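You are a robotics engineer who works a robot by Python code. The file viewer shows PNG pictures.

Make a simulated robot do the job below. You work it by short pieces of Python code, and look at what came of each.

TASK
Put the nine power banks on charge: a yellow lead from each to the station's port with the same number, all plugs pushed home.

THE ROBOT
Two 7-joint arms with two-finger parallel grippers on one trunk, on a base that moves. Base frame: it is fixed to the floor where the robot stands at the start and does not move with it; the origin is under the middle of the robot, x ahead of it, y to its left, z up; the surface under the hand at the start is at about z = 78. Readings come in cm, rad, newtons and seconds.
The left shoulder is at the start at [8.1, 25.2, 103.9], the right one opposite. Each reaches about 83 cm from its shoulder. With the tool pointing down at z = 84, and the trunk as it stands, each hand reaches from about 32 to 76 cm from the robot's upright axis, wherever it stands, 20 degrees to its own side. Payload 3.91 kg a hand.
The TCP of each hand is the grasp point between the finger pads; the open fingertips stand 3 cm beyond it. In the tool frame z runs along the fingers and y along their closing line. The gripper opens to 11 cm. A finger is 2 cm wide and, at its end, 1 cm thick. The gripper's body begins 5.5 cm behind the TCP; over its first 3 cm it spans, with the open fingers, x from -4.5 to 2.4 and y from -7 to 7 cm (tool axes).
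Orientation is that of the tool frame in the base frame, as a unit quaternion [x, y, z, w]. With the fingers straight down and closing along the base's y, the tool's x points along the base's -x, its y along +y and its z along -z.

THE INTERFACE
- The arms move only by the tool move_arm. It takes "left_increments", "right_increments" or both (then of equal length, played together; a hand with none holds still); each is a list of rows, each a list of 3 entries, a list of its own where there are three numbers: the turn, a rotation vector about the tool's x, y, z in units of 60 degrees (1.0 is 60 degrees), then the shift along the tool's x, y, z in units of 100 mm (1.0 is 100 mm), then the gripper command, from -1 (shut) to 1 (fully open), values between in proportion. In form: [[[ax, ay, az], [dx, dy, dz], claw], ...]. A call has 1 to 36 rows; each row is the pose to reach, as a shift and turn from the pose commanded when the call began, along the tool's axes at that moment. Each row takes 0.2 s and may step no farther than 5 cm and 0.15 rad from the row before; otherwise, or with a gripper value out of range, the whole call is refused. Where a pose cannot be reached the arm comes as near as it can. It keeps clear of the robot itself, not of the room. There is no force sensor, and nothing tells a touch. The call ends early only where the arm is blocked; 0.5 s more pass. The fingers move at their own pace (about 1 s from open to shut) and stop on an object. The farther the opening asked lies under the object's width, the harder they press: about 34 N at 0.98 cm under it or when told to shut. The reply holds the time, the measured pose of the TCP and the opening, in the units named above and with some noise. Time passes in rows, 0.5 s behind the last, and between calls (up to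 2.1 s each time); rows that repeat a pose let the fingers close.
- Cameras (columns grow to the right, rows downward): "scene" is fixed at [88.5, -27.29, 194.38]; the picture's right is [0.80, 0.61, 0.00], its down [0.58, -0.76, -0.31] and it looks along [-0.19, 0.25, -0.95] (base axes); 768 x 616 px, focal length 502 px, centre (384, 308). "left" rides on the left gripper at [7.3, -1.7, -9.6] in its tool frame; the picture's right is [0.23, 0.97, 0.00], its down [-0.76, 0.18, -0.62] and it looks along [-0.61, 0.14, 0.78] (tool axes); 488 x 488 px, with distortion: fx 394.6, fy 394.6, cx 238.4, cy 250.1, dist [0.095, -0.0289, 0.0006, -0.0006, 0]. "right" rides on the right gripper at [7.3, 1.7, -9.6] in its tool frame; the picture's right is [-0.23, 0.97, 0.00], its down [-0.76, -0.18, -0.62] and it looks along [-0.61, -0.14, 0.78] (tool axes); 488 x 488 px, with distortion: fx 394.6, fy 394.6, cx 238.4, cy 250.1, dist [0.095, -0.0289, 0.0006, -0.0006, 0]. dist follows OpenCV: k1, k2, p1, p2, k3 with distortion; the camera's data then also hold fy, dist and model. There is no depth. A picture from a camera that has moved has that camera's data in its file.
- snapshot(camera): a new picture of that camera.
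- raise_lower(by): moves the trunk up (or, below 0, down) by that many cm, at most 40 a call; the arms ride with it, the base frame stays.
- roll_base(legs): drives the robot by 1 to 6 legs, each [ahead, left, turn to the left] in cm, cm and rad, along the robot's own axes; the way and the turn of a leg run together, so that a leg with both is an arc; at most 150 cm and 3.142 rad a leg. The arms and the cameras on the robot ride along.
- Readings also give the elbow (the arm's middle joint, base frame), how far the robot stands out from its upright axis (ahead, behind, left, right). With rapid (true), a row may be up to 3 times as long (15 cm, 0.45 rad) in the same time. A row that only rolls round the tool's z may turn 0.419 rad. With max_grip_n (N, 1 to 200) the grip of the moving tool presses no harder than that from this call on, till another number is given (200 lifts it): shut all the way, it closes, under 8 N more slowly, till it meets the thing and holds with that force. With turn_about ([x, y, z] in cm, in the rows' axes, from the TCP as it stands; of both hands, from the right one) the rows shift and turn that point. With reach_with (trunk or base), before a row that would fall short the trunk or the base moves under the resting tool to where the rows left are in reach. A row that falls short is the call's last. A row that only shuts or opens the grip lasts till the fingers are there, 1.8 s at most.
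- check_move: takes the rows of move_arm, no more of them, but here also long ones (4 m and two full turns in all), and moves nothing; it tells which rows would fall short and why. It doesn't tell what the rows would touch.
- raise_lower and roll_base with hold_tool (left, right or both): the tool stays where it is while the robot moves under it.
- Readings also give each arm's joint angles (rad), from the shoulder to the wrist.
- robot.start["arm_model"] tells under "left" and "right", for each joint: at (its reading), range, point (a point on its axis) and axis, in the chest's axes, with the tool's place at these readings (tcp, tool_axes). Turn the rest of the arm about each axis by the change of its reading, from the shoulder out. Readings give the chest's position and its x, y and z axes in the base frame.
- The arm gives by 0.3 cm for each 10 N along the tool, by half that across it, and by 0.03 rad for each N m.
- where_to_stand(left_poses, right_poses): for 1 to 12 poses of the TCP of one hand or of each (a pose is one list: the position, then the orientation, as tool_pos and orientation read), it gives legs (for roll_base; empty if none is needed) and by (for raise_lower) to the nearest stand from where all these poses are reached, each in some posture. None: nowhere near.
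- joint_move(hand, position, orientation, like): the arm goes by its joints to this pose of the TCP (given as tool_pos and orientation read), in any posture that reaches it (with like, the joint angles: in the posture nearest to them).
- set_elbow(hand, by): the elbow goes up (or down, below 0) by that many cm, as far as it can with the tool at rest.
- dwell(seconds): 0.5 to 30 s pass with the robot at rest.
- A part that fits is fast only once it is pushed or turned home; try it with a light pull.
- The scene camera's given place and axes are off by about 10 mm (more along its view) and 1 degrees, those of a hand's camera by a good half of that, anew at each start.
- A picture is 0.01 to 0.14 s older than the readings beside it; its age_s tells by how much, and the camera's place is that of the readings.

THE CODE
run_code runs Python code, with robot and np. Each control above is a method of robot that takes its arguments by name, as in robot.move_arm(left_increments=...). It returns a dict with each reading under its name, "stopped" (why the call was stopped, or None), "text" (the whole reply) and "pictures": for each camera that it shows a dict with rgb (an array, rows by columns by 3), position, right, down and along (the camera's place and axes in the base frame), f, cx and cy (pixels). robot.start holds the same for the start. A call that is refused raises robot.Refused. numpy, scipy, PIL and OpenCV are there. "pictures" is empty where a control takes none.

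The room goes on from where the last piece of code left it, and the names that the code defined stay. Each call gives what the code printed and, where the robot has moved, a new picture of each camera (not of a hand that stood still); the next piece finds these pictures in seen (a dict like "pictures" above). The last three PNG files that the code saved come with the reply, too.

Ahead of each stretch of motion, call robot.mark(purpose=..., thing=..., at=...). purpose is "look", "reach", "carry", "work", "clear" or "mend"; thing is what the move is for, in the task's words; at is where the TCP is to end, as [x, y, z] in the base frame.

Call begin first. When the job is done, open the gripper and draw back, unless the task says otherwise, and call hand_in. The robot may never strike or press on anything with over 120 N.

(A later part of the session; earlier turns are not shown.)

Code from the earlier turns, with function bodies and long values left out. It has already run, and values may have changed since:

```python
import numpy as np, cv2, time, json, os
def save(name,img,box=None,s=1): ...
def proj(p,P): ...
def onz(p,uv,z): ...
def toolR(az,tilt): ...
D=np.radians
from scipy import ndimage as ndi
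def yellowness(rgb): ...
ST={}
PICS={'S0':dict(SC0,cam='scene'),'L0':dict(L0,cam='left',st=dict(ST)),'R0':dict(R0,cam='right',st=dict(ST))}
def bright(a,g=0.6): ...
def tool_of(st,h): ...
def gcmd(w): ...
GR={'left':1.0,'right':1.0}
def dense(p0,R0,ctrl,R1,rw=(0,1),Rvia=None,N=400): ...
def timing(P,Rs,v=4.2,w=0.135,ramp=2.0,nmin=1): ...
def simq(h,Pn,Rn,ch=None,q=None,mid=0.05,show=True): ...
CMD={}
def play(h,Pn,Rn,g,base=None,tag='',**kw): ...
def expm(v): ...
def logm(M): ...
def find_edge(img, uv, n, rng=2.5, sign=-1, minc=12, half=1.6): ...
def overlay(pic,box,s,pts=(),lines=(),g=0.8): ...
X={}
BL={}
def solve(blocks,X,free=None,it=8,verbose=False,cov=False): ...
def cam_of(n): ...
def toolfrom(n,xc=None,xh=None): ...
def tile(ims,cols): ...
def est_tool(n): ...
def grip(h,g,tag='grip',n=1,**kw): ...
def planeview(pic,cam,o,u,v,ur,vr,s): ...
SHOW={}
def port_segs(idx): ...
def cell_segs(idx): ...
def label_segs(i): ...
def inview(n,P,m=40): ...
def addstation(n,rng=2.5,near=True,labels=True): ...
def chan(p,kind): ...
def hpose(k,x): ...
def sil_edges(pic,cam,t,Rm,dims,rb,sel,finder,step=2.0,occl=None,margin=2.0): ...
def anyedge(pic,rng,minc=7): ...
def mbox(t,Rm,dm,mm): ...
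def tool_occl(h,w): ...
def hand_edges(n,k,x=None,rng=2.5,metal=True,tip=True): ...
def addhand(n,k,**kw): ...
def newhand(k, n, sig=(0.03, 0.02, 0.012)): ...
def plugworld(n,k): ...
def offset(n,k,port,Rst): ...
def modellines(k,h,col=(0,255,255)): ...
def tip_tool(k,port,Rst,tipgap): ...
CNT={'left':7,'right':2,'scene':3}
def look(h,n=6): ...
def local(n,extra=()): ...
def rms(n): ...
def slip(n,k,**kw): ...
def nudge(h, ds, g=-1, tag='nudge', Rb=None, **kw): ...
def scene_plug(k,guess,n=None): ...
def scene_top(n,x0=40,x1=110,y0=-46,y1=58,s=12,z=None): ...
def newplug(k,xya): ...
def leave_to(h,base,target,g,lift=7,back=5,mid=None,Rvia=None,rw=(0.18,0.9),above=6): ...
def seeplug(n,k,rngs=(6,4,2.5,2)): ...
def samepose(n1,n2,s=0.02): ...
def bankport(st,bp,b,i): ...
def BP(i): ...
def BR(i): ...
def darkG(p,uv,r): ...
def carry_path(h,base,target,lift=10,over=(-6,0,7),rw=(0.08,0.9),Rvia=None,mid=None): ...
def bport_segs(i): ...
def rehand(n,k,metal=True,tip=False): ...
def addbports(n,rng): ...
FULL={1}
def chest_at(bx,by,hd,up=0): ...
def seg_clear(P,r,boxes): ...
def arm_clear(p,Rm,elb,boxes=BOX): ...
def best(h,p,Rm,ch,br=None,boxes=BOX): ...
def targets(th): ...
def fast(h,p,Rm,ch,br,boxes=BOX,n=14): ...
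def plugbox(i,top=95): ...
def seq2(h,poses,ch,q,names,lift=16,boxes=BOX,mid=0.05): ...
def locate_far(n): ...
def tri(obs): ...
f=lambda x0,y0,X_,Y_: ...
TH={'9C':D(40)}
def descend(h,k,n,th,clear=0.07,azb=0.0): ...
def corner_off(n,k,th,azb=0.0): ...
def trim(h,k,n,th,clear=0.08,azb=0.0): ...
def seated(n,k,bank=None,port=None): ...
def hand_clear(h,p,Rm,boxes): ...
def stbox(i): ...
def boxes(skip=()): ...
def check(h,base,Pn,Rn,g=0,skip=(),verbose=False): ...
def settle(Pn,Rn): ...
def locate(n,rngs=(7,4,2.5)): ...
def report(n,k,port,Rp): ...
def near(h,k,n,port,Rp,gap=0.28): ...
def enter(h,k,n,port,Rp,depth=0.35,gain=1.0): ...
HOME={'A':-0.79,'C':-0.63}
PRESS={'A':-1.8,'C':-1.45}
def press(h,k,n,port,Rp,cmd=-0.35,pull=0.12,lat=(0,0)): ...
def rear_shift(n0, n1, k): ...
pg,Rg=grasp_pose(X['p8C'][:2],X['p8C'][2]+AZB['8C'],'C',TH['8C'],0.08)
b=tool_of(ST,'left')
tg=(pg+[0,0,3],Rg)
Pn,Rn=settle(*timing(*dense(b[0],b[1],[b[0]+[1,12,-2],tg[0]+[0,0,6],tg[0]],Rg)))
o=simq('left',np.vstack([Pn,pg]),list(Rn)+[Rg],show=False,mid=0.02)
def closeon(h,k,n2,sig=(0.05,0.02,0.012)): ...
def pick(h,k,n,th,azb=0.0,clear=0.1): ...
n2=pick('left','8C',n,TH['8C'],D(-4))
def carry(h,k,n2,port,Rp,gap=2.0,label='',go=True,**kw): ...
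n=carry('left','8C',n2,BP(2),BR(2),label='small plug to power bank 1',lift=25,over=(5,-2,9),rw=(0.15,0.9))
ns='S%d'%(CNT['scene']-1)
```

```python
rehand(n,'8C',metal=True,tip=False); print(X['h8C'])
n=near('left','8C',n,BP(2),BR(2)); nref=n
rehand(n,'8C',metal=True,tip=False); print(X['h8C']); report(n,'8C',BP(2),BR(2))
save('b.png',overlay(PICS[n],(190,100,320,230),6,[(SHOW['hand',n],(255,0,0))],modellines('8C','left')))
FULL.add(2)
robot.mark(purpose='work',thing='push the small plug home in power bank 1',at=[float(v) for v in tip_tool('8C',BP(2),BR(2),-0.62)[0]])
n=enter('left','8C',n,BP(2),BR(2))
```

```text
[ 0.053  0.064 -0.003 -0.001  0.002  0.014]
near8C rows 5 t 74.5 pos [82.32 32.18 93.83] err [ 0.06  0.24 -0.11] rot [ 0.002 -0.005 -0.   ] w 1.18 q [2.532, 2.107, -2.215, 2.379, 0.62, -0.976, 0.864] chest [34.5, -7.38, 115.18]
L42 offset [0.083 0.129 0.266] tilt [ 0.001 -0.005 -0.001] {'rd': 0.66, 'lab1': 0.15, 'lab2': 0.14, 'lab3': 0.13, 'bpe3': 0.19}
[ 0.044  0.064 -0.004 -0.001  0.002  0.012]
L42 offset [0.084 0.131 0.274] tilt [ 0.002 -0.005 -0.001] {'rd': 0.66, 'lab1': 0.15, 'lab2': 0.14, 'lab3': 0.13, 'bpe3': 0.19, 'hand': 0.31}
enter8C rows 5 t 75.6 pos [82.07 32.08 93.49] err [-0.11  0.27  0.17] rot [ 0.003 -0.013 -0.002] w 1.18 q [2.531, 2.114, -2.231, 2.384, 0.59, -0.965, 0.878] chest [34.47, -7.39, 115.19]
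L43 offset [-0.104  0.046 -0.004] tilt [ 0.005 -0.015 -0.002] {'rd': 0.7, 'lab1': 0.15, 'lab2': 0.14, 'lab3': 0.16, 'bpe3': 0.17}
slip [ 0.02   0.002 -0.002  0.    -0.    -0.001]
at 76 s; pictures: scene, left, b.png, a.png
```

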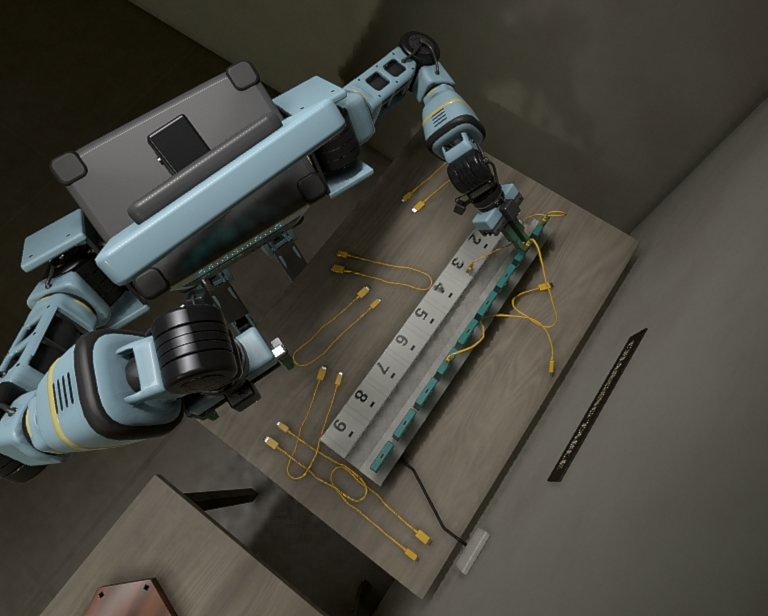

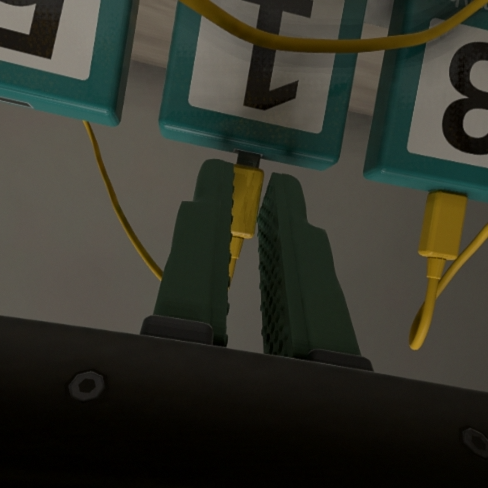

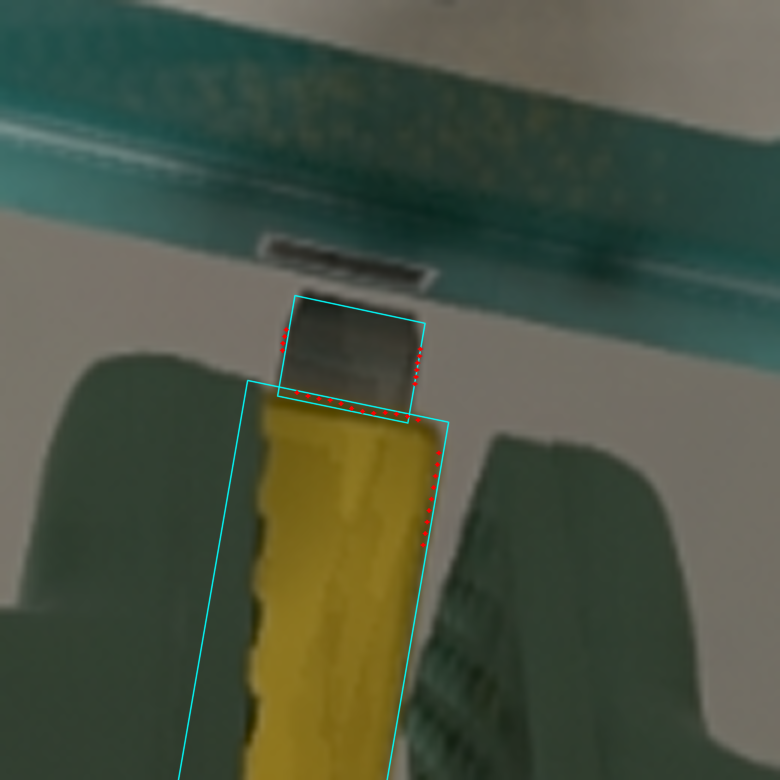

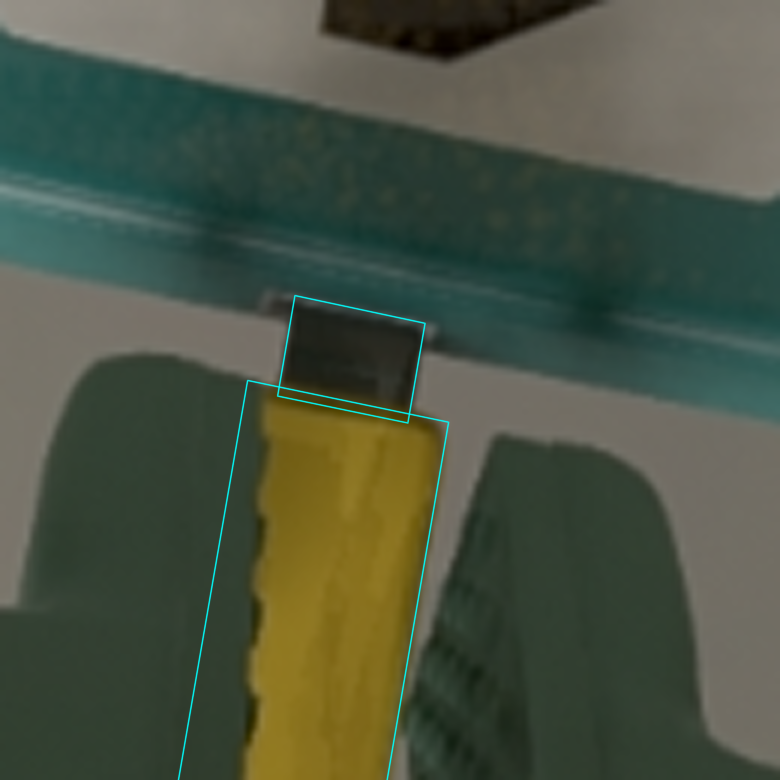

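```python
def reenter(h,k,n,port,Rp,ease=0.3,extra=0.02):
    o,_=offset(n,k,port,Rp); v=-o[:2]; v=v*(1+extra/max(np.linalg.norm(v),0.02)); d=Rp@np.r_[v,0]
    nudge(h,[d*0.3+[0,0,ease],d+[0,0,ease],d+[0,0,ease*0.4],d,d],tag='reenter'+k)
    n=look(h); locate(n); report(n,k,port,Rp)
    save('a.png',overlay(PICS[n],(190,100,320,230) if h=='left' else (170,100,300,230),6,[],modellines(k,h))); return n
n=reenter('left','8C',n,BP(2),BR(2))
```

```text
reenter8C rows 5 t 77.1 pos [82.11 31.82 93.39] err [-0.19  0.06  0.07] rot [ 0.002 -0.012 -0.   ] w 1.18 q [2.457, 2.082, -2.178, 2.388, 0.583, -0.946, 0.932] chest [34.59, -7.45, 114.84]
L44 offset [-0.073 -0.038 -0.194] tilt [ 0.004 -0.013 -0.   ] {'rd': 0.51, 'lab1': 0.36, 'lab2': 0.39, 'lab3': 0.28, 'bpe3': 0.17}
at 77 s; pictures: scene, a.png
```

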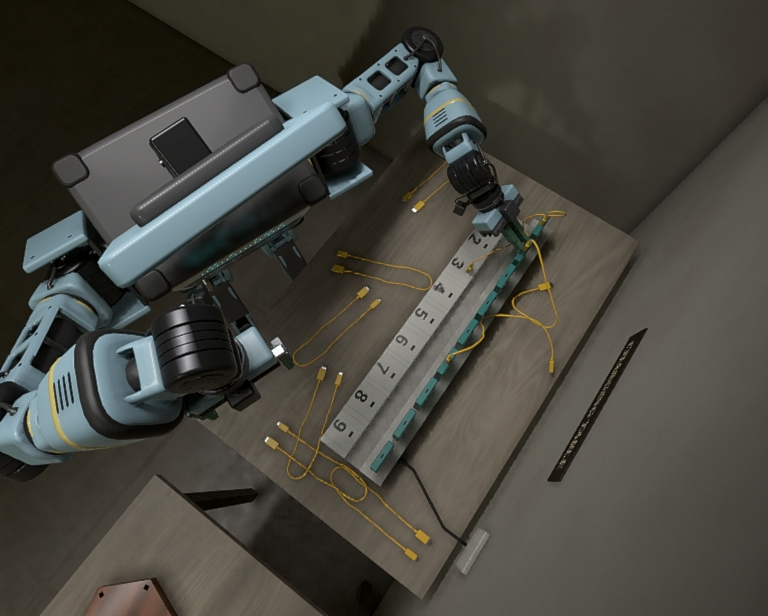

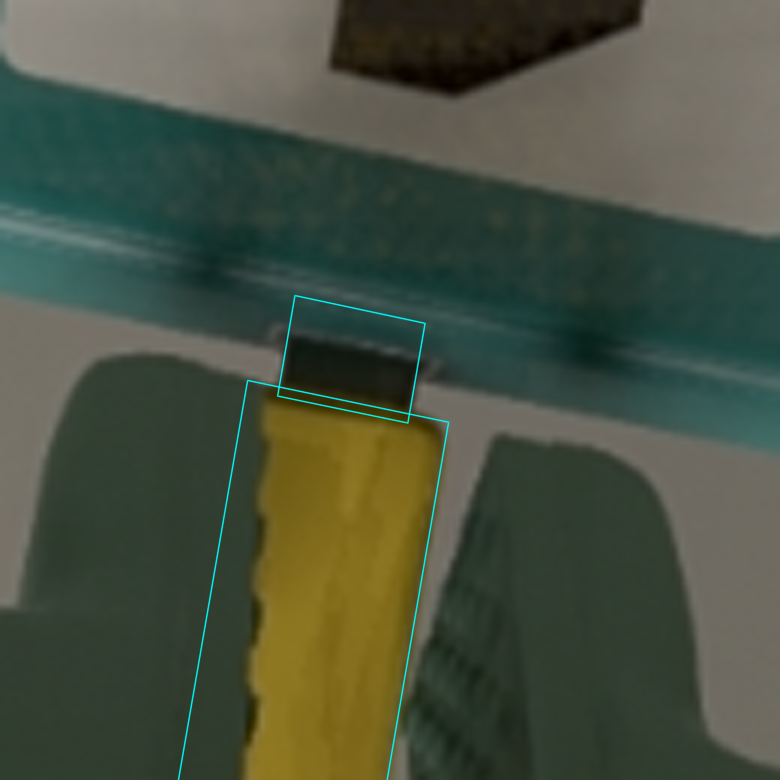

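```python
def press(h,k,n,port,Rp,nref,cmd=-0.35,pull=0.12,lat=None):
    kind=k[1]; dn=PRESS[kind]-cmd; up=HOME[kind]+pull-cmd
    if lat is None: lat=-0.6*offset(n,k,port,Rp)[0][:2]
    l=Rp@np.array([lat[0],lat[1],0]); zs=[dn*0.35,dn*0.7,dn,dn,(dn+up)/2,up,up]
    nudge(h,[l+[0,0,z] for z in zs],tag='press'+k)
    n=look(h); locate(n); o,_=report(n,k,port,Rp); s=rear_shift(nref,n,k); print('slip',s,'DEPTH %.2f of %.2f'%(-o[2]+s[0],-HOME[kind]))
    save('a.png',overlay(PICS[n],(190,100,320,230) if h=='left' else (170,100,300,230),5,[],modellines(k,h))); return n
n=press('left','8C',n,BP(2),BR(2),nref)
ns=look('scene',8); save('b.png',scene_top(ns,84,112,6,44,36))
```

```text
press8C rows 7 t 78.6 pos [82.17 32.08 93.19] err [-0.18  0.3   0.03] rot [-0.001 -0.007 -0.004] w 1.18 q [2.443, 2.079, -2.176, 2.382, 0.585, -0.932, 0.934] chest [34.64, -7.46, 114.83]
L45 offset [-0.076 -0.037 -0.543] tilt [ 0.    -0.007 -0.004] {'rd': 0.95, 'lab1': 0.3, 'lab2': 0.44, 'lab3': 0.15, 'bpe3': 0.17}
slip (np.float64(0.01), np.float64(1.0)) DEPTH 0.55 of 0.63
at 79 s; pictures: scene, left, a.png, b.png
```

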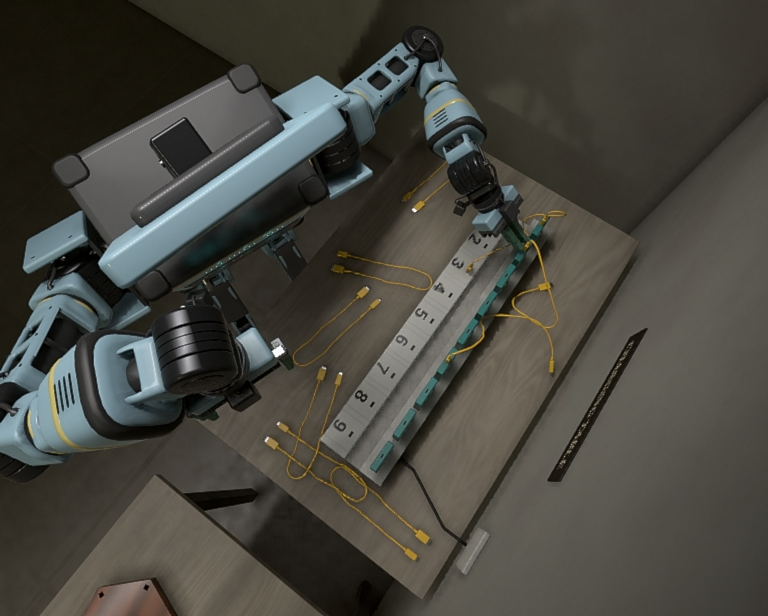

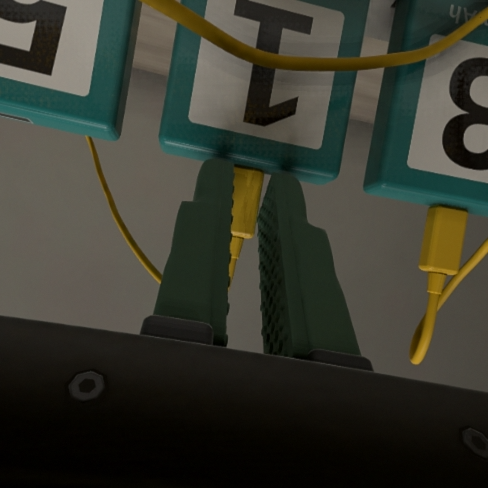

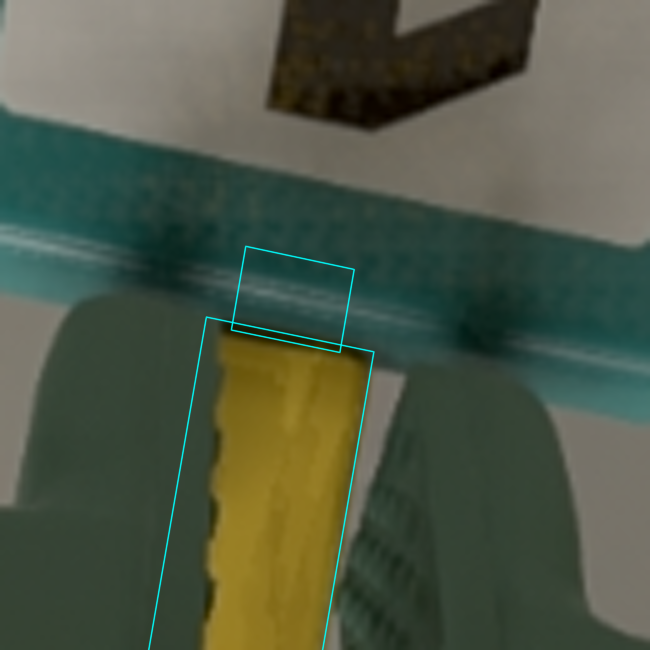

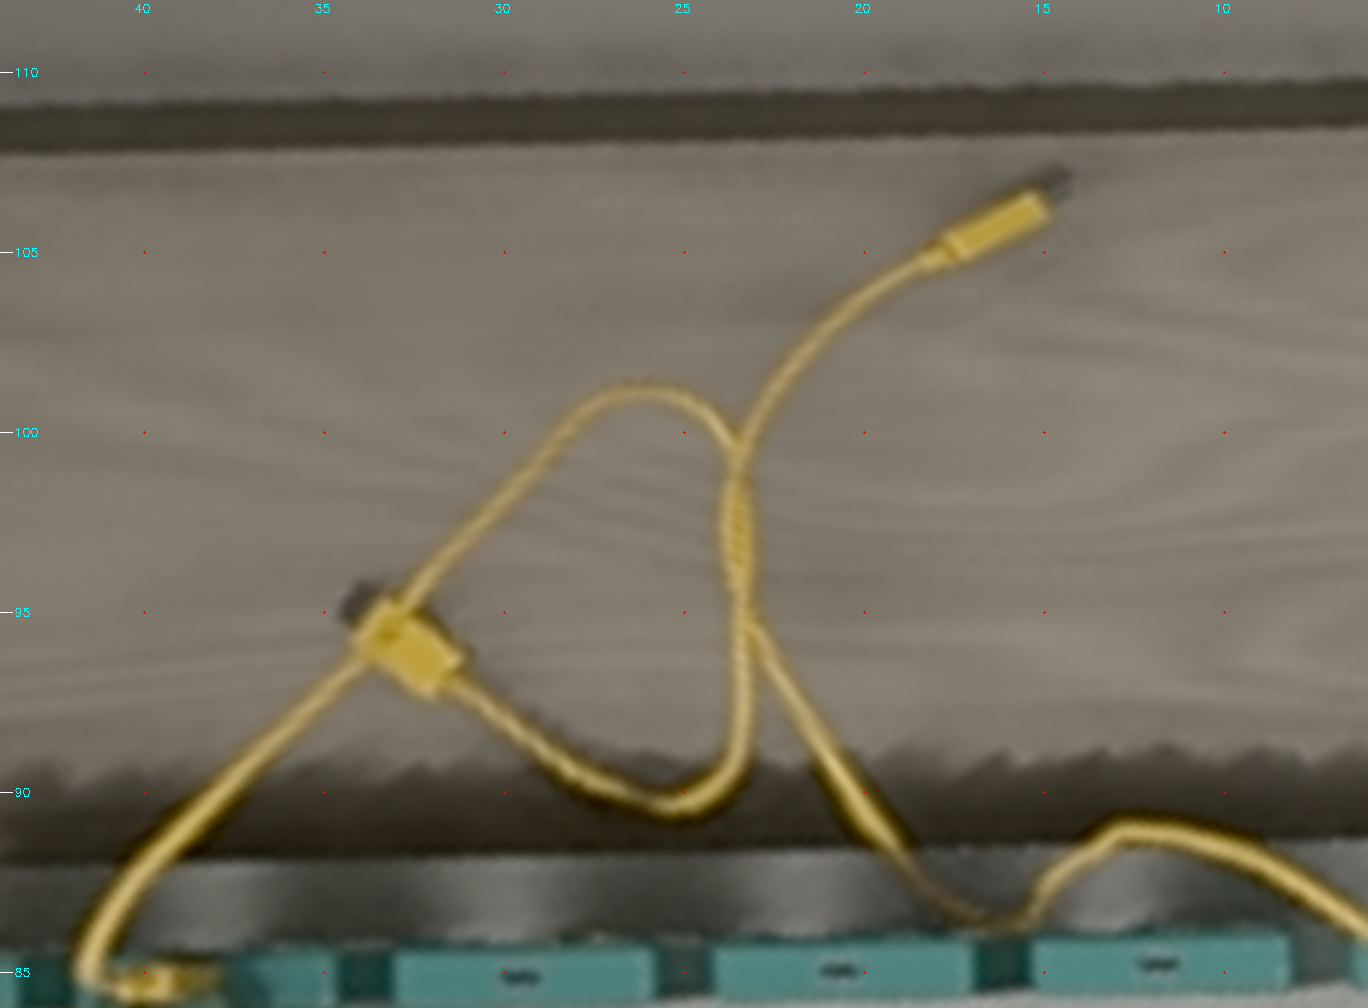

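```python
r=nudge('left',[[0,0,-0.5],[0,0,-1.0],[0,0,-1.0]],tag='press')
n=look('left'); locate(n); report(n,'8C',BP(2),BR(2)); print(rear_shift(nref,n,'8C'))
def gapview(n,k,port,Rp):
    # rectified view on the plane of the plug's face
    T_=X['d'+k[1]][2]/2; return planeview(PICS[n],cam_of(n),port-Rp[:,0]*T_,-Rp[:,1],np.array([0,0,-1.]),(-1.6,1.6),(-3.8,1.2),110)
save('a.png',tile([gapview('L25','2C',BP(1),BR(1)),gapview('L36','9C',BP(6),BR(6)),gapview('L45','8C',BP(2),BR(2)),gapview(n,'8C',BP(2),BR(2))],4))
```

```text
press rows 3 t 79.3 pos [82.13 31.89 93.  ] err [-0.22  0.11  0.84] rot [ 0.003 -0.03  -0.002] w 1.18 q [2.447, 2.084, -2.197, 2.382, 0.539, -0.913, 0.953] chest [34.49, -7.43, 114.95]
L46 offset [-0.014 -0.039 -0.547] tilt [ 0.005 -0.03  -0.003] {'rd': 0.57, 'lab1': 0.41, 'lab2': 0.79, 'lab3': 0.2, 'bpe3': 0.13}
(np.float64(0.01), np.float64(1.0))
at 79 s; pictures: scene, a.png
```

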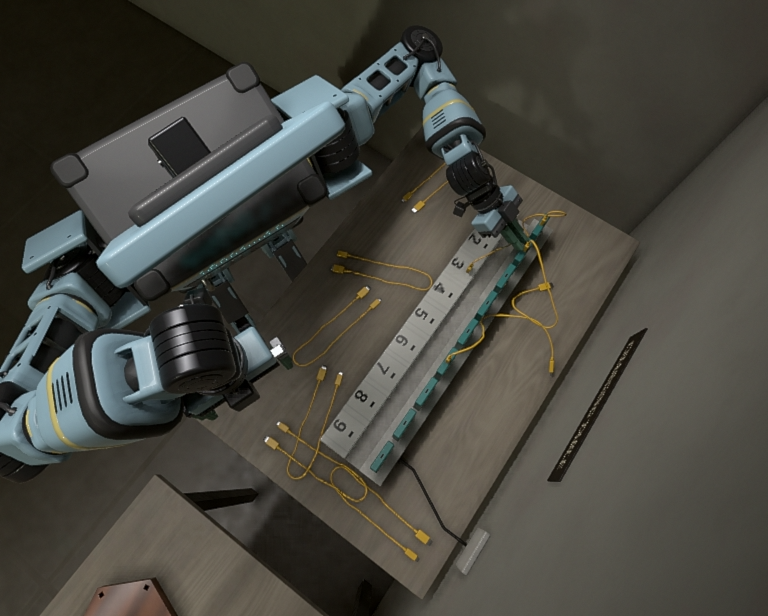

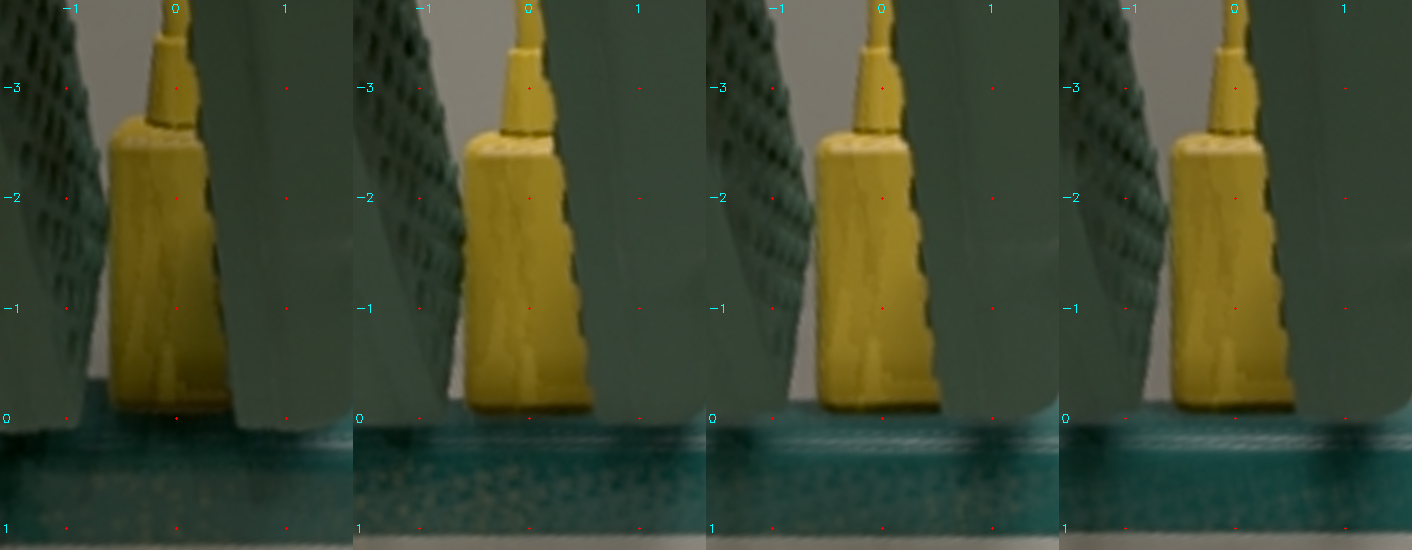

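```python
b=CMD['left']; p0=b[0]+[0,0,0.85]
tg=(np.array([96.5,32,101.]),toolR(D(40),D(0))); c1=p0-7*b[1][:,2]
def via(R0,R1,way):
    # turn about the upright by 'way' (+1/-1) while the lean changes smoothly
    def azth(Rm):
        y=Rm[:,1]; az=np.arctan2(y[0],-y[1]); d=np.array([np.cos(az),np.sin(az),0]); return az,np.arctan2(Rm[:,2]@d,-Rm[2,2])
    a0,t0=azth(R0); a1,t1=azth(R1); da=(a1-a0)%(2*np.pi); da=da if way>0 else da-2*np.pi
    e0=logm(toolR(a0,t0).T@R0); e1=logm(toolR(a1,t1).T@R1)
    return lambda u:toolR(a0+da*u,t0+(t1-t0)*u)@expm(e0*(1-u)+e1*u)
Pn,Rn=timing(*dense(p0,b[1],[c1,c1+[-1,0,14],[88,30,113],[96.5,32,107],tg[0]],tg[1],rw=(0.12,0.95),Rvia=via(b[1],tg[1],-1)))
Pn=np.vstack([b[0]+[0,0,0.6],p0,p0,Pn]); Rn=np.concatenate([[b[1]]*3,Rn]); g=np.r_[-1,-1,np.full(len(Pn)-2,gcmd(3.0))]
print(Pn.round(1)); ok=check('left',b,Pn,Rn,skip=[('B',2)])
if ok:
    robot.mark(purpose='mend',thing='two yellow leads hooked through each other',at=[94,32.5,81.3])
    r=play('left',Pn,Rn,g,base=b,tag='overhook'); n=look('left'); ns=look('scene',6); print(locate(n),rms(n))
    save('a.png',bright(PICS[n]['rgb'],.75),(0,0,488,380),2.8); save('b.png',scene_top(ns,84,112,6,44,30))
```

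```text
[[ 82.3  31.8  92.8]
 [ 82.3  31.8  93. ]
 [ 82.3  31.8  93. ]
 [ 81.6  31.8  93.7]
 [ 80.   31.7  96.4]
 [ 79.3  31.6  99.1]
 [ 79.2  31.5 101.2]
 [ 79.5  31.5 102.8]
 [ 79.9  31.4 104.2]
 [ 80.6  31.3 105.4]
 [ 81.3  31.3 106.4]
 [ 82.2  31.2 107.1]
 [ 83.1  31.2 107.8]
 [ 84.1  31.2 108.2]
 [ 85.2  31.2 108.6]
 [ 86.3  31.2 108.7]
 [ 87.5  31.2 108.8]
 [ 88.7  31.2 108.6]
 [ 89.9  31.3 108.4]
 [ 91.1  31.4 107.9]
 [ 92.3  31.4 107.3]
 [ 93.5  31.6 106.5]
 [ 94.7  31.7 105.3]
 [ 95.8  31.9 103.8]
 [ 96.4  32.  102. ]
 [ 96.5  32.  101. ]]
rows 26 sim err 0.00 margins [0.55 0.43 0.39 0.04 0.93 0.09 0.92] end q [ 2.04  1.21 -1.4   1.26  1.52 -1.75 -2.08] elbow [ 67.  40. 115.]
 clear arm 7.7 (row 25) hand 6.4 (row 25) tips [-1, 0, 0, 0, 2, 5, 7, 8, 10, 11, 11, 12, 12, 13, 13, 13, 13, 13, 13, 13, 13, 13, 13, 12, 12, 11]
  every row is in reach
overhook rows 26 t 85.1 pos [ 96.22  32.12 101.1 ] err [-0.28  0.12  0.1 ] rot [ 0.001  0.003 -0.   ] w 2.96 q [2.168, 1.22, -1.578, 1.279, 1.581, -1.702, -2.068] chest [34.57, -7.42, 115.02]
([5, 19, 0, 0, 0, 0, 0, 0, 0, 0, 0], []) {'rd': 1.09, 'pedge': 0.34, 'cell': 0.73}
at 85 s; pictures: scene, left, a.png, b.png
```

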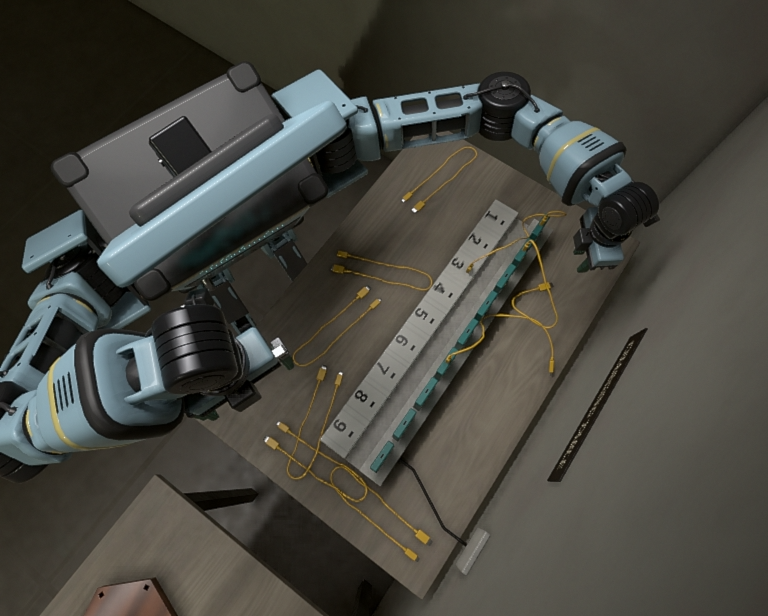

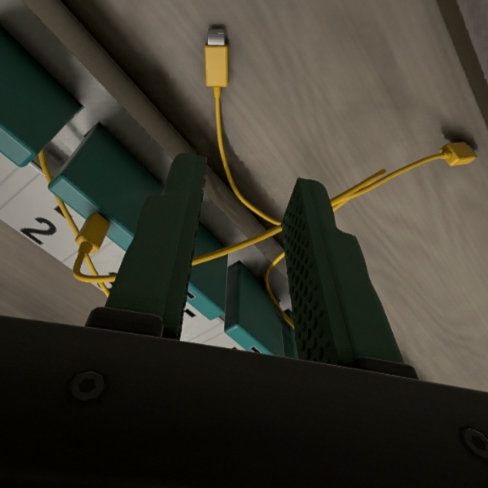

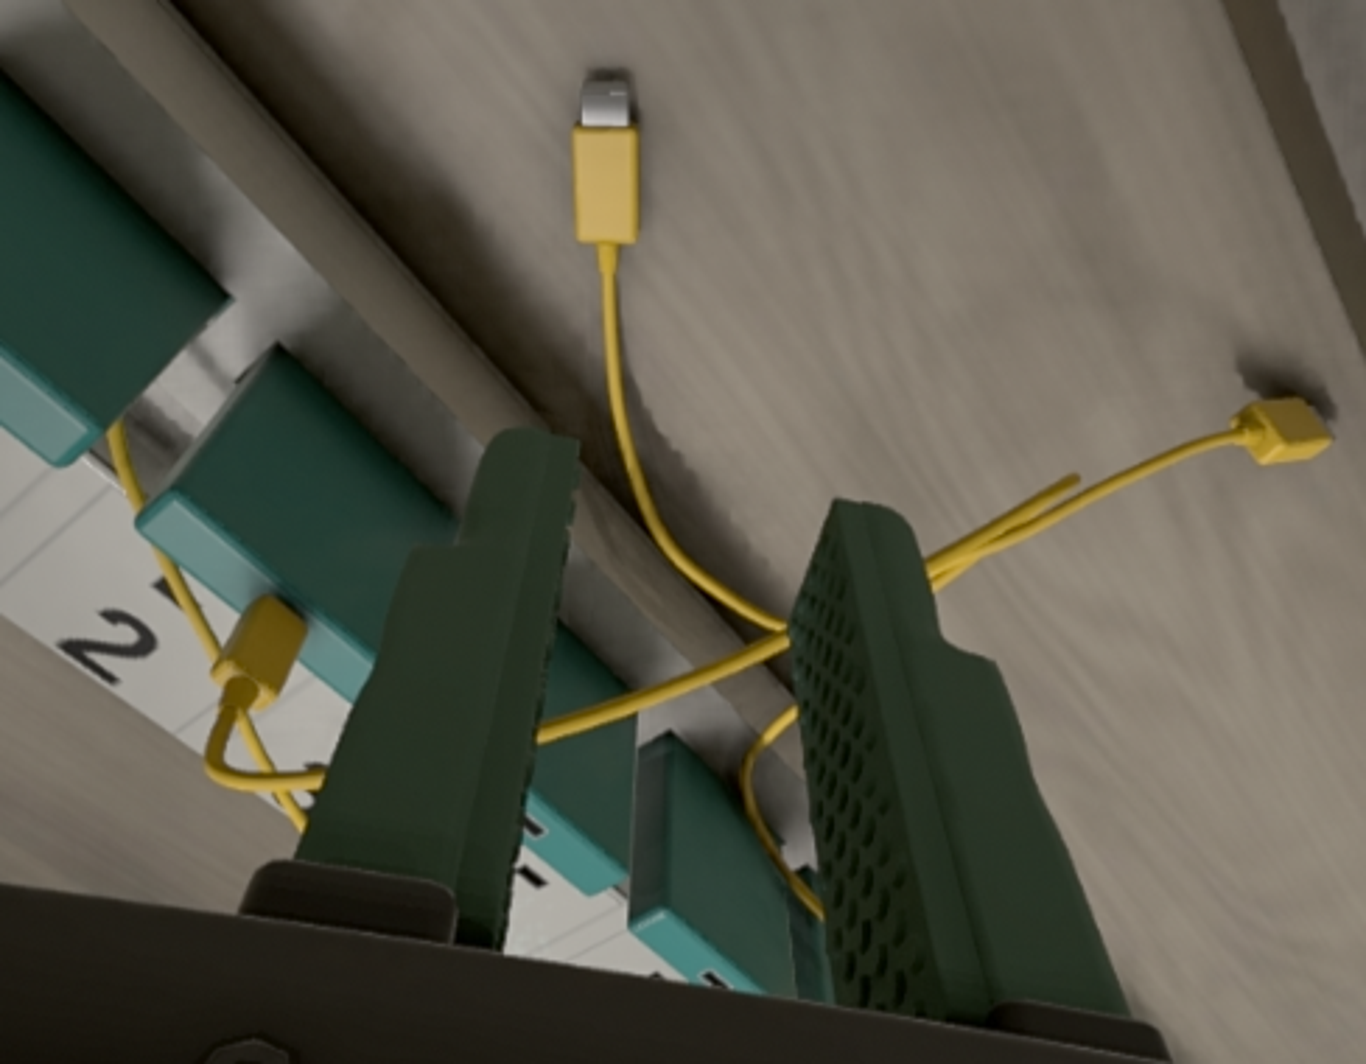

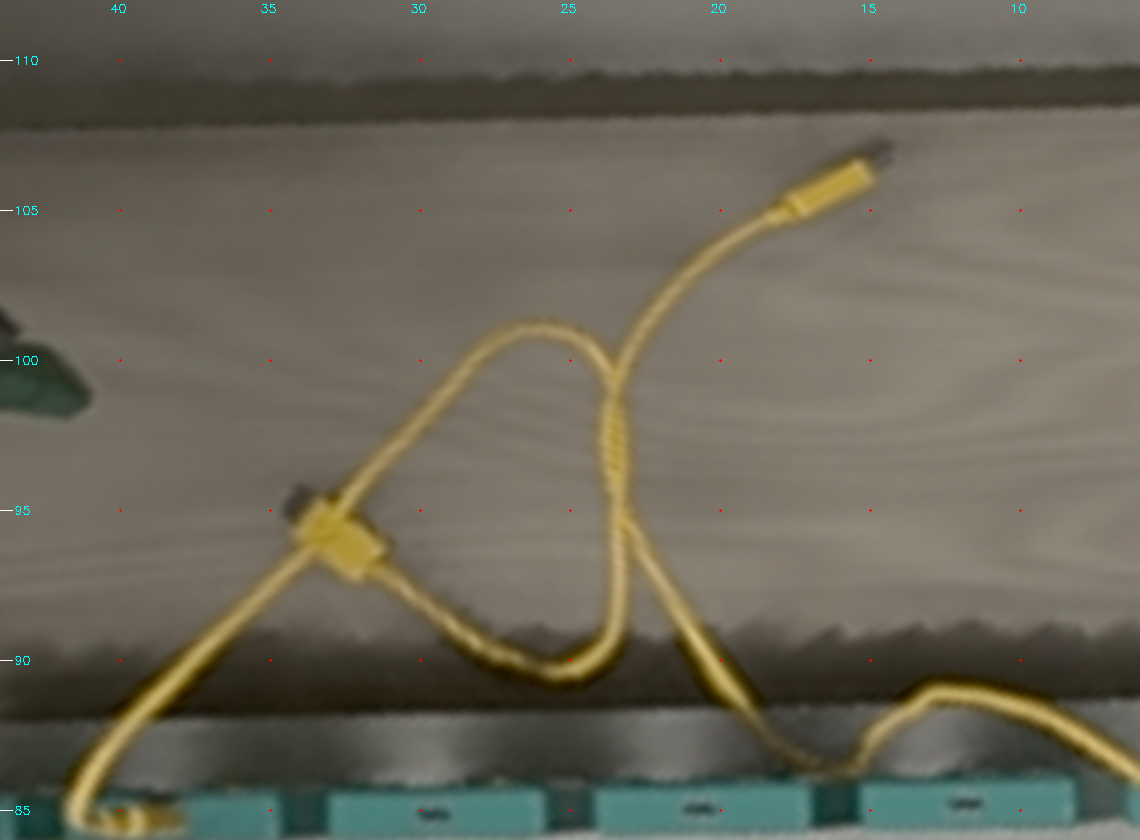

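```python
cS=cam_of('S0'); cH=cam_of(n); Yh=yellowness(PICS[n]['rgb']); Yh=ndi.gaussian_filter(Yh*(PICS[n]['rgb'][...,0]>45),0.8)
def lift3d(x,y,cH=cH,Yh=Yh,zs=np.arange(78.2,100,0.05)):
    P=np.array([x,y,X['zt'][0]+0.5]); o=cS['position']; Q=o+(P-o)*((zs-o[2])/(P[2]-o[2]))[:,None]
    uv=proj(cH,Q); v=ndi.map_coordinates(Yh,[uv[:,1],uv[:,0]],order=1); lab,nn=ndi.label(v>0.45)
    return [Q[lab==i].mean(0).round(1).tolist() for i in range(1,nn+1)]
print('second lead, from bank 1')
for x,y in[(84.6,41.3),(87,39.7),(90,36.9),(93.3,33.8),(96,31.7),(98,29.9),(100,28.2),(101.2,26),(100.3,24),(97,23.5),(94,23.3),(91.5,23.4),(89.7,24.7),(89.9,26.8),(91.3,29.3),(92.6,30.9)]: print((x,y),lift3d(x,y))
print('first lead')
for x,y in[(105,17.8),(103.6,20),(101.5,22.2),(99.7,23.3),(94.5,22.9),(92,21.4),(89.5,19.8),(87.5,18.4),(86.4,16.3),(88.9,12.5)]: print((x,y),lift3d(x,y))
newplug('8A',[93.8,32.5,D(52)]); seeplug(n,'8A')
```

```text
second lead, from bank 1
(84.6, 41.3) [[85.1, 33.8, 91.5], [85.2, 31.8, 94.8]]
(87, 39.7) []
(90, 36.9) []
(93.3, 33.8) [[93.2, 32.6, 81.0], [93.1, 30.7, 84.6], [92.9, 28.0, 89.8], [92.8, 26.6, 92.5]]
(96, 31.7) []
(98, 29.9) [[97.1, 24.4, 90.0]]
(100, 28.2) [[99.1, 23.5, 88.6]]
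(101.2, 26) [[100.4, 22.4, 86.5], [100.3, 22.2, 87.0]]
(100.3, 24) [[99.7, 21.2, 85.1]]
(97, 23.5) [[96.6, 20.9, 84.7]]
(94, 23.3) []
(91.5, 23.4) [[91.4, 21.2, 83.7]]
(89.7, 24.7) [[89.7, 23.6, 81.1], [89.7, 21.9, 85.0], [89.6, 20.3, 88.6], [89.6, 20.2, 88.9]]
(89.9, 26.8) [[89.9, 26.3, 79.7], [89.8, 23.1, 86.7]]
(91.3, 29.3) [[91.3, 28.5, 80.3], [91.2, 26.3, 84.9], [91.1, 24.4, 88.9]]
(92.6, 30.9) [[92.6, 30.7, 79.1], [92.3, 26.3, 88.0], [92.2, 25.1, 90.3], [92.2, 24.1, 92.3]]
first lead
(105, 17.8) [[104.7, 17.0, 80.8]]
(103.6, 20) [[103.2, 18.6, 82.1]]
(101.5, 22.2) [[100.9, 20.0, 83.9]]
(99.7, 23.3) [[99.2, 20.8, 84.5]]
(94.5, 22.9) []
(92, 21.4) []
(89.5, 19.8) [[89.5, 19.7, 78.9], [89.5, 19.0, 80.7], [89.5, 17.9, 83.4]]
(87.5, 18.4) [[87.5, 18.2, 79.2], [87.6, 16.8, 82.9]]
(86.4, 16.3) [[86.5, 15.2, 81.8]]
(88.9, 12.5) []
L47 8A [94.004 32.627] az 52.1 34 {'rd': 1.09, 'pedge': 0.34, 'cell': 0.73, 'plug': 0.13}
at 85 s; pictures: none, as the robot has not moved
```

```python
for key in [q for q in BL if q[1]==n and q[0]!='plug' and q[0]!='rd']: del BL[key]
Rc=toolR(D(30),D(-12)); tipc=np.array([91.5,19.0,82.6]); pc=tipc-3*Rc[:,2]
b=tool_of(ST,'left'); tg=(pc+[0,0,5],Rc)
Pn,Rn=settle(*timing(*dense(b[0],b[1],[[94,22,102],tg[0]+[0,0,8],tg[0]],Rc)))
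o=simq('left',np.vstack([Pn,pc]),list(Rn)+[Rc],show=False,mid=0.02); print('at grasp',arm_clear(pc,Rc,o[-1][3][3],boxes()),hand_clear('left',pc,Rc,boxes()),o[-1][0])
if check('left',b,Pn,Rn):
    robot.mark(purpose='mend',thing='cord of the lead in power bank 4, to unhook it',at=[float(v) for v in pc])
    r=play('left',Pn,Rn,np.maximum(gcmd(2.0),np.linspace(GR['left'],gcmd(1.5),len(Pn))),base=b,tag='overcord'); nprev=n; n=look('left'); ns=look('scene',6)
    c=cam_of(n); pts=[(proj(c,[[87.6,16.8,82.9],[89.5,17.9,83.4],[91.5,19,83.5]]),(255,0,0)),(proj(c,[[91.4,21.2,83.7],[96.6,20.9,84.7],[89.7,23.6,81.1]]),(0,0,255))]
    save('a.png',overlay(PICS[n],(0,0,488,380),2.8,pts,g=.7))
```

```text
at grasp 6.243231569327888 1.3112610534474938 [ 1.864  1.082 -1.632  1.411  1.72  -1.437 -2.002]
rows 8 sim err 0.00 margins [0.8  1.35 0.96 1.03 1.12 0.29 0.95] end q [ 1.95  1.11 -1.61  1.45  1.74 -1.54 -1.97] elbow [ 70.  38. 113.]
 clear arm 8.0 (row 0) hand 6.2 (row 6) tips [10, 9, 9, 6, 4, 3, 3, 3]
  every row is in reach
overcord rows 8 t 86.9 pos [92.16 19.47 90.37] err [ 0.12  0.16 -0.16] rot [ 0.002 -0.003  0.007] w 1.97 q [1.995, 1.103, -1.672, 1.445, 1.761, -1.513, -1.972] chest [34.56, -7.43, 115.0]
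at 87 s; pictures: scene, left, a.png
```

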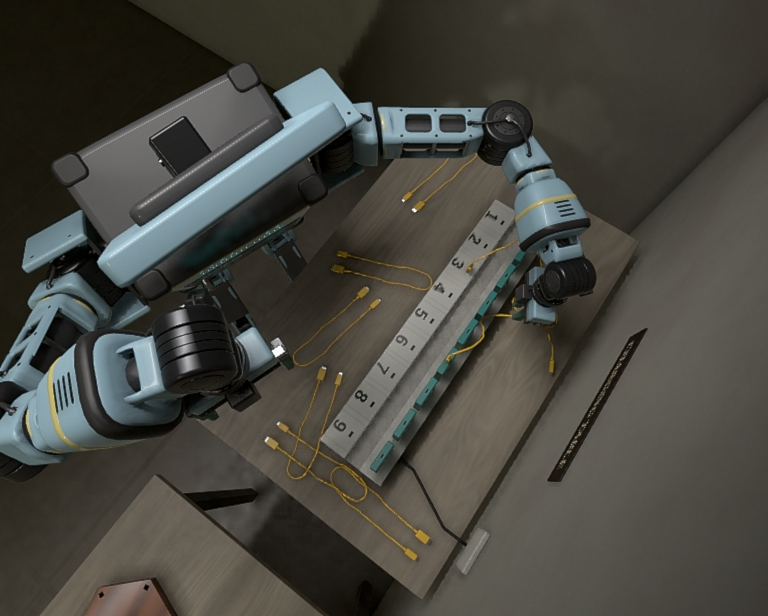

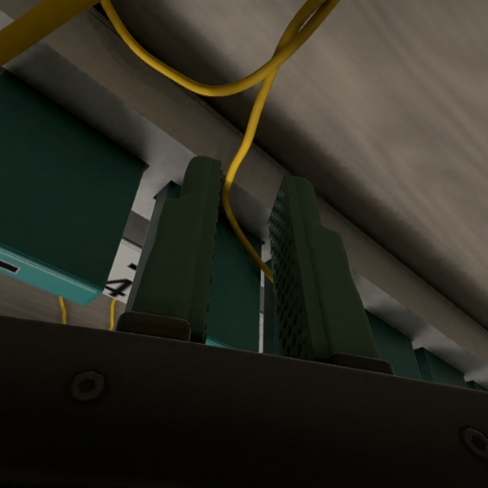

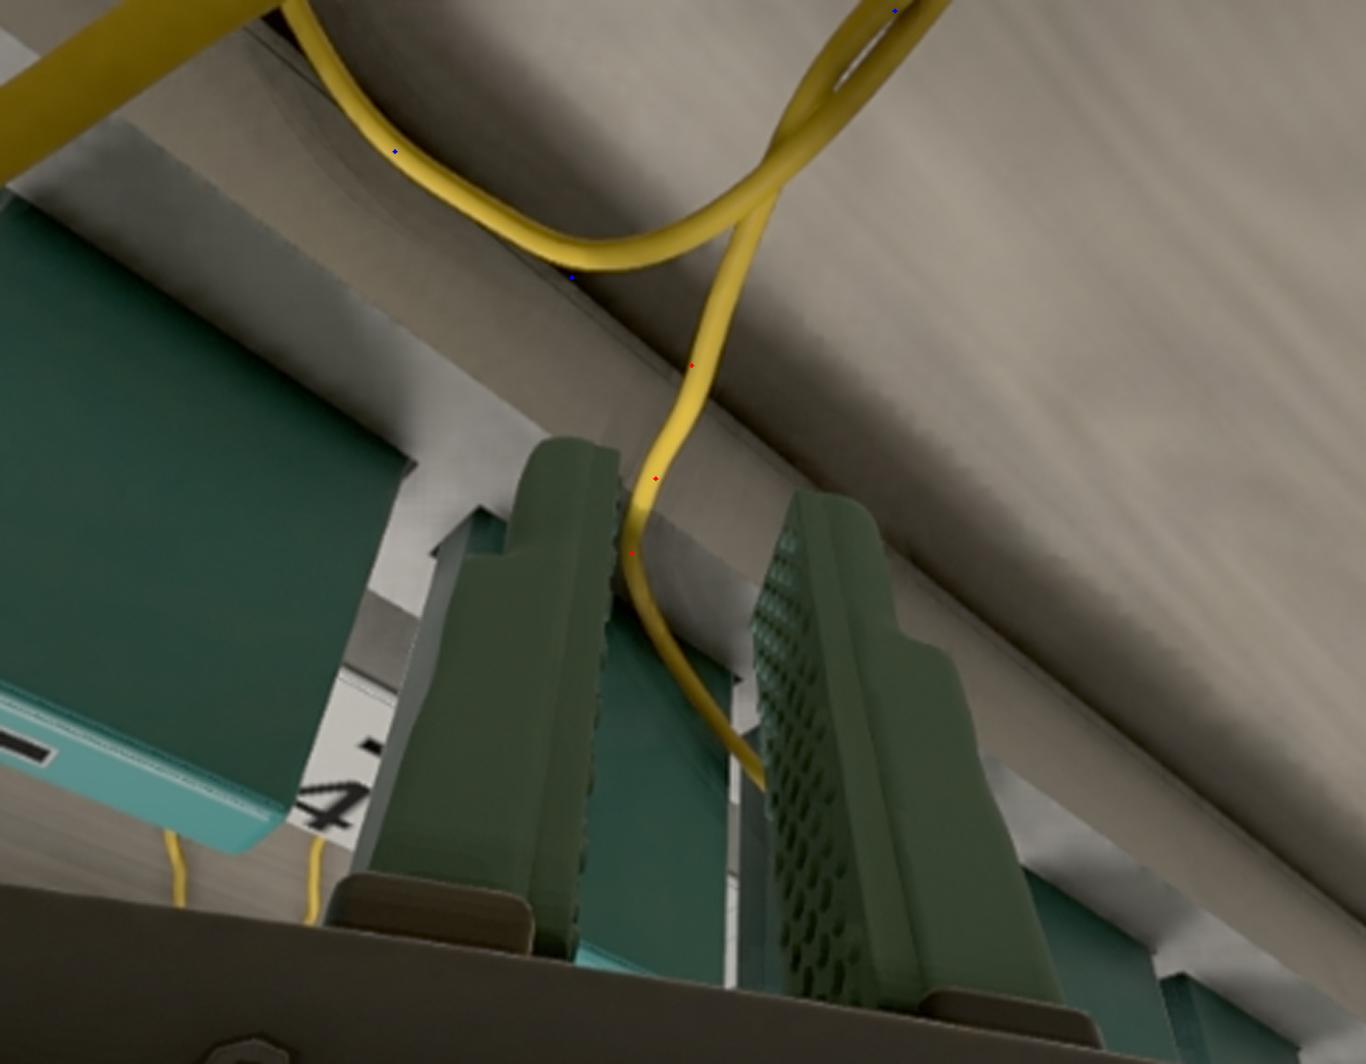

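```python
Yh2=ndi.gaussian_filter(yellowness(PICS[n]['rgb'])*(PICS[n]['rgb'][...,0]>35),0.8)
for x,y in[(94.5,22.9),(93,22),(92,21.4),(91,20.7),(89.5,19.8),(91.5,23.4),(94,23.3)]: print((x,y),lift3d(x,y,cam_of(n),Yh2))
tipc=np.array([91.1,18.7,82.55]); pc=tipc-3*Rc[:,2]; b=est_tool(n)
Pn,Rn=settle(*timing(*dense(b[0],b[1],[pc+[0,0,2.5],pc],Rc),v=2))
r=play('left',Pn,Rn,GR['left'],base=b,tag='oncord'); n=look('left')
save('a.png',overlay(PICS[n],(100,30,400,330),3.2,g=.7))
```

```text
(94.5, 22.9) [[94.2, 20.4, 84.4]]
(93, 22) [[92.9, 20.2, 83.0], [92.8, 19.7, 84.2]]
(92, 21.4) [[91.9, 20.1, 81.9], [91.9, 19.1, 84.1]]
(91, 20.7) [[91.0, 19.9, 80.7], [90.9, 18.6, 83.8]]
(89.5, 19.8) [[89.5, 19.8, 78.7], [89.5, 18.0, 83.3], [89.5, 16.3, 87.5]]
(91.5, 23.4) [[91.4, 21.4, 83.3], [91.3, 19.3, 88.2]]
(94, 23.3) [[93.7, 20.7, 84.7], [93.7, 20.3, 85.5]]
oncord rows 6 t 88.2 pos [91.74 18.97 85.41] err [ 0.1  -0.04 -0.07] rot [-0.003  0.003 -0.003] w 1.97 q [1.892, 1.082, -1.677, 1.429, 1.738, -1.419, -1.991] chest [34.58, -7.43, 115.0]
at 88 s; pictures: scene, left, a.png
```

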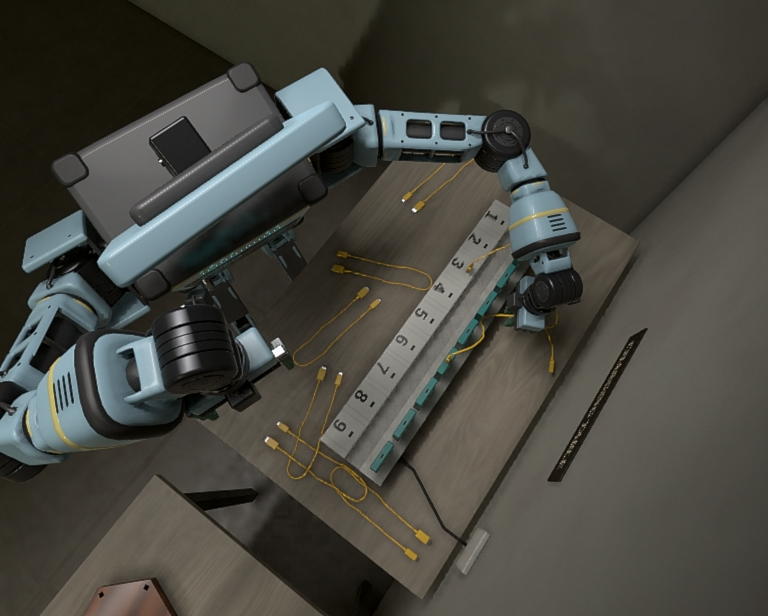

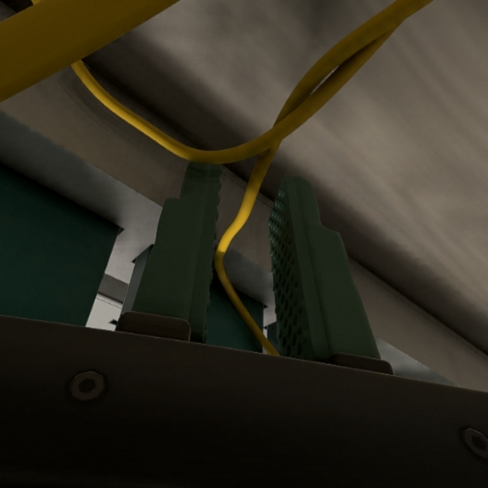

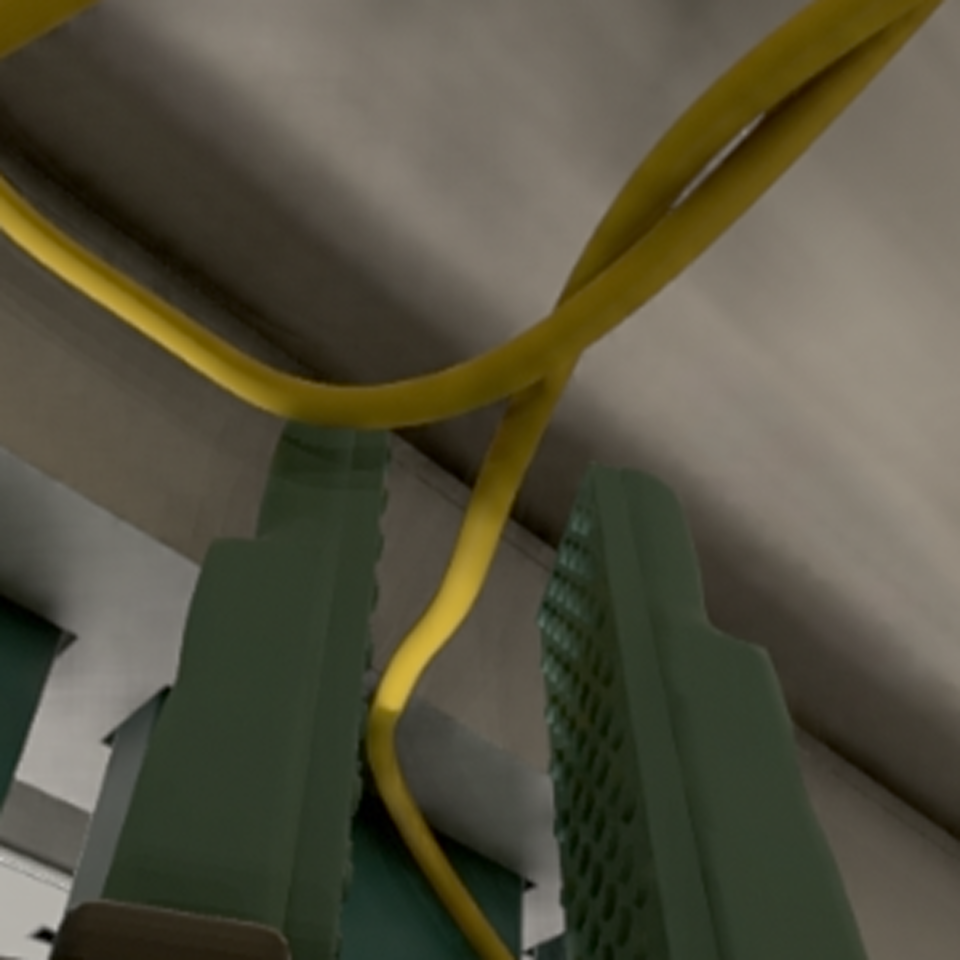

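```python
c=cam_of(n); Q=np.array([[87.6,16.8,82.9],[89.5,18.0,83.3],[90.9,18.6,83.8],[91.9,19.1,84.1],[92.8,19.7,84.2],[94.2,20.4,84.4]])
tp,tR=toolfrom(n); print((Q-tp)@tR, np.linalg.norm(Q-c['position'],axis=1))
def width_at(pic,uv,n2):
    a=find_edge(chan(pic,'y'),uv+5*n2,n2,4); b_=find_edge(chan(pic,'y'),uv-5*n2,-n2,4); return np.linalg.norm(a[0]-b_[0]) if a and b_ else None
print(width_at(PICS['L4'],np.array([227,300.]),np.array([.99,.15])),np.linalg.norm(onz(cam_of('L4'),[227,300],78.5)[0]-cam_of('L4')['position']))
for uv in([261,170],[255,185],[249,202],[244,217]): print(uv,width_at(PICS[n],np.array(uv,float),np.array([.93,.36])))
save('a.png',overlay(PICS[n],(150,100,330,300),5,[(proj(c,Q),(255,0,0)),(proj(c,Q-[0,0,1.5]),(0,255,255))],g=.7))
```

```text
[[-3.721 -0.191  3.478]
 [-1.612 -0.282  2.611]
 [-0.24  -0.102  1.802]
 [ 0.788 -0.035  1.272]
 [ 1.821 -0.106  0.946]
 [ 3.306 -0.013  0.419]] [16.592 14.615 13.203 12.232 11.453 10.407]
9.705981418318995 13.808609114072622
[261, 170] 13.234987124379893
[255, 185] 12.566843439870443
[249, 202] 11.377170231118587
[244, 217] 10.50392643041569
at 88 s; pictures: a.png
```

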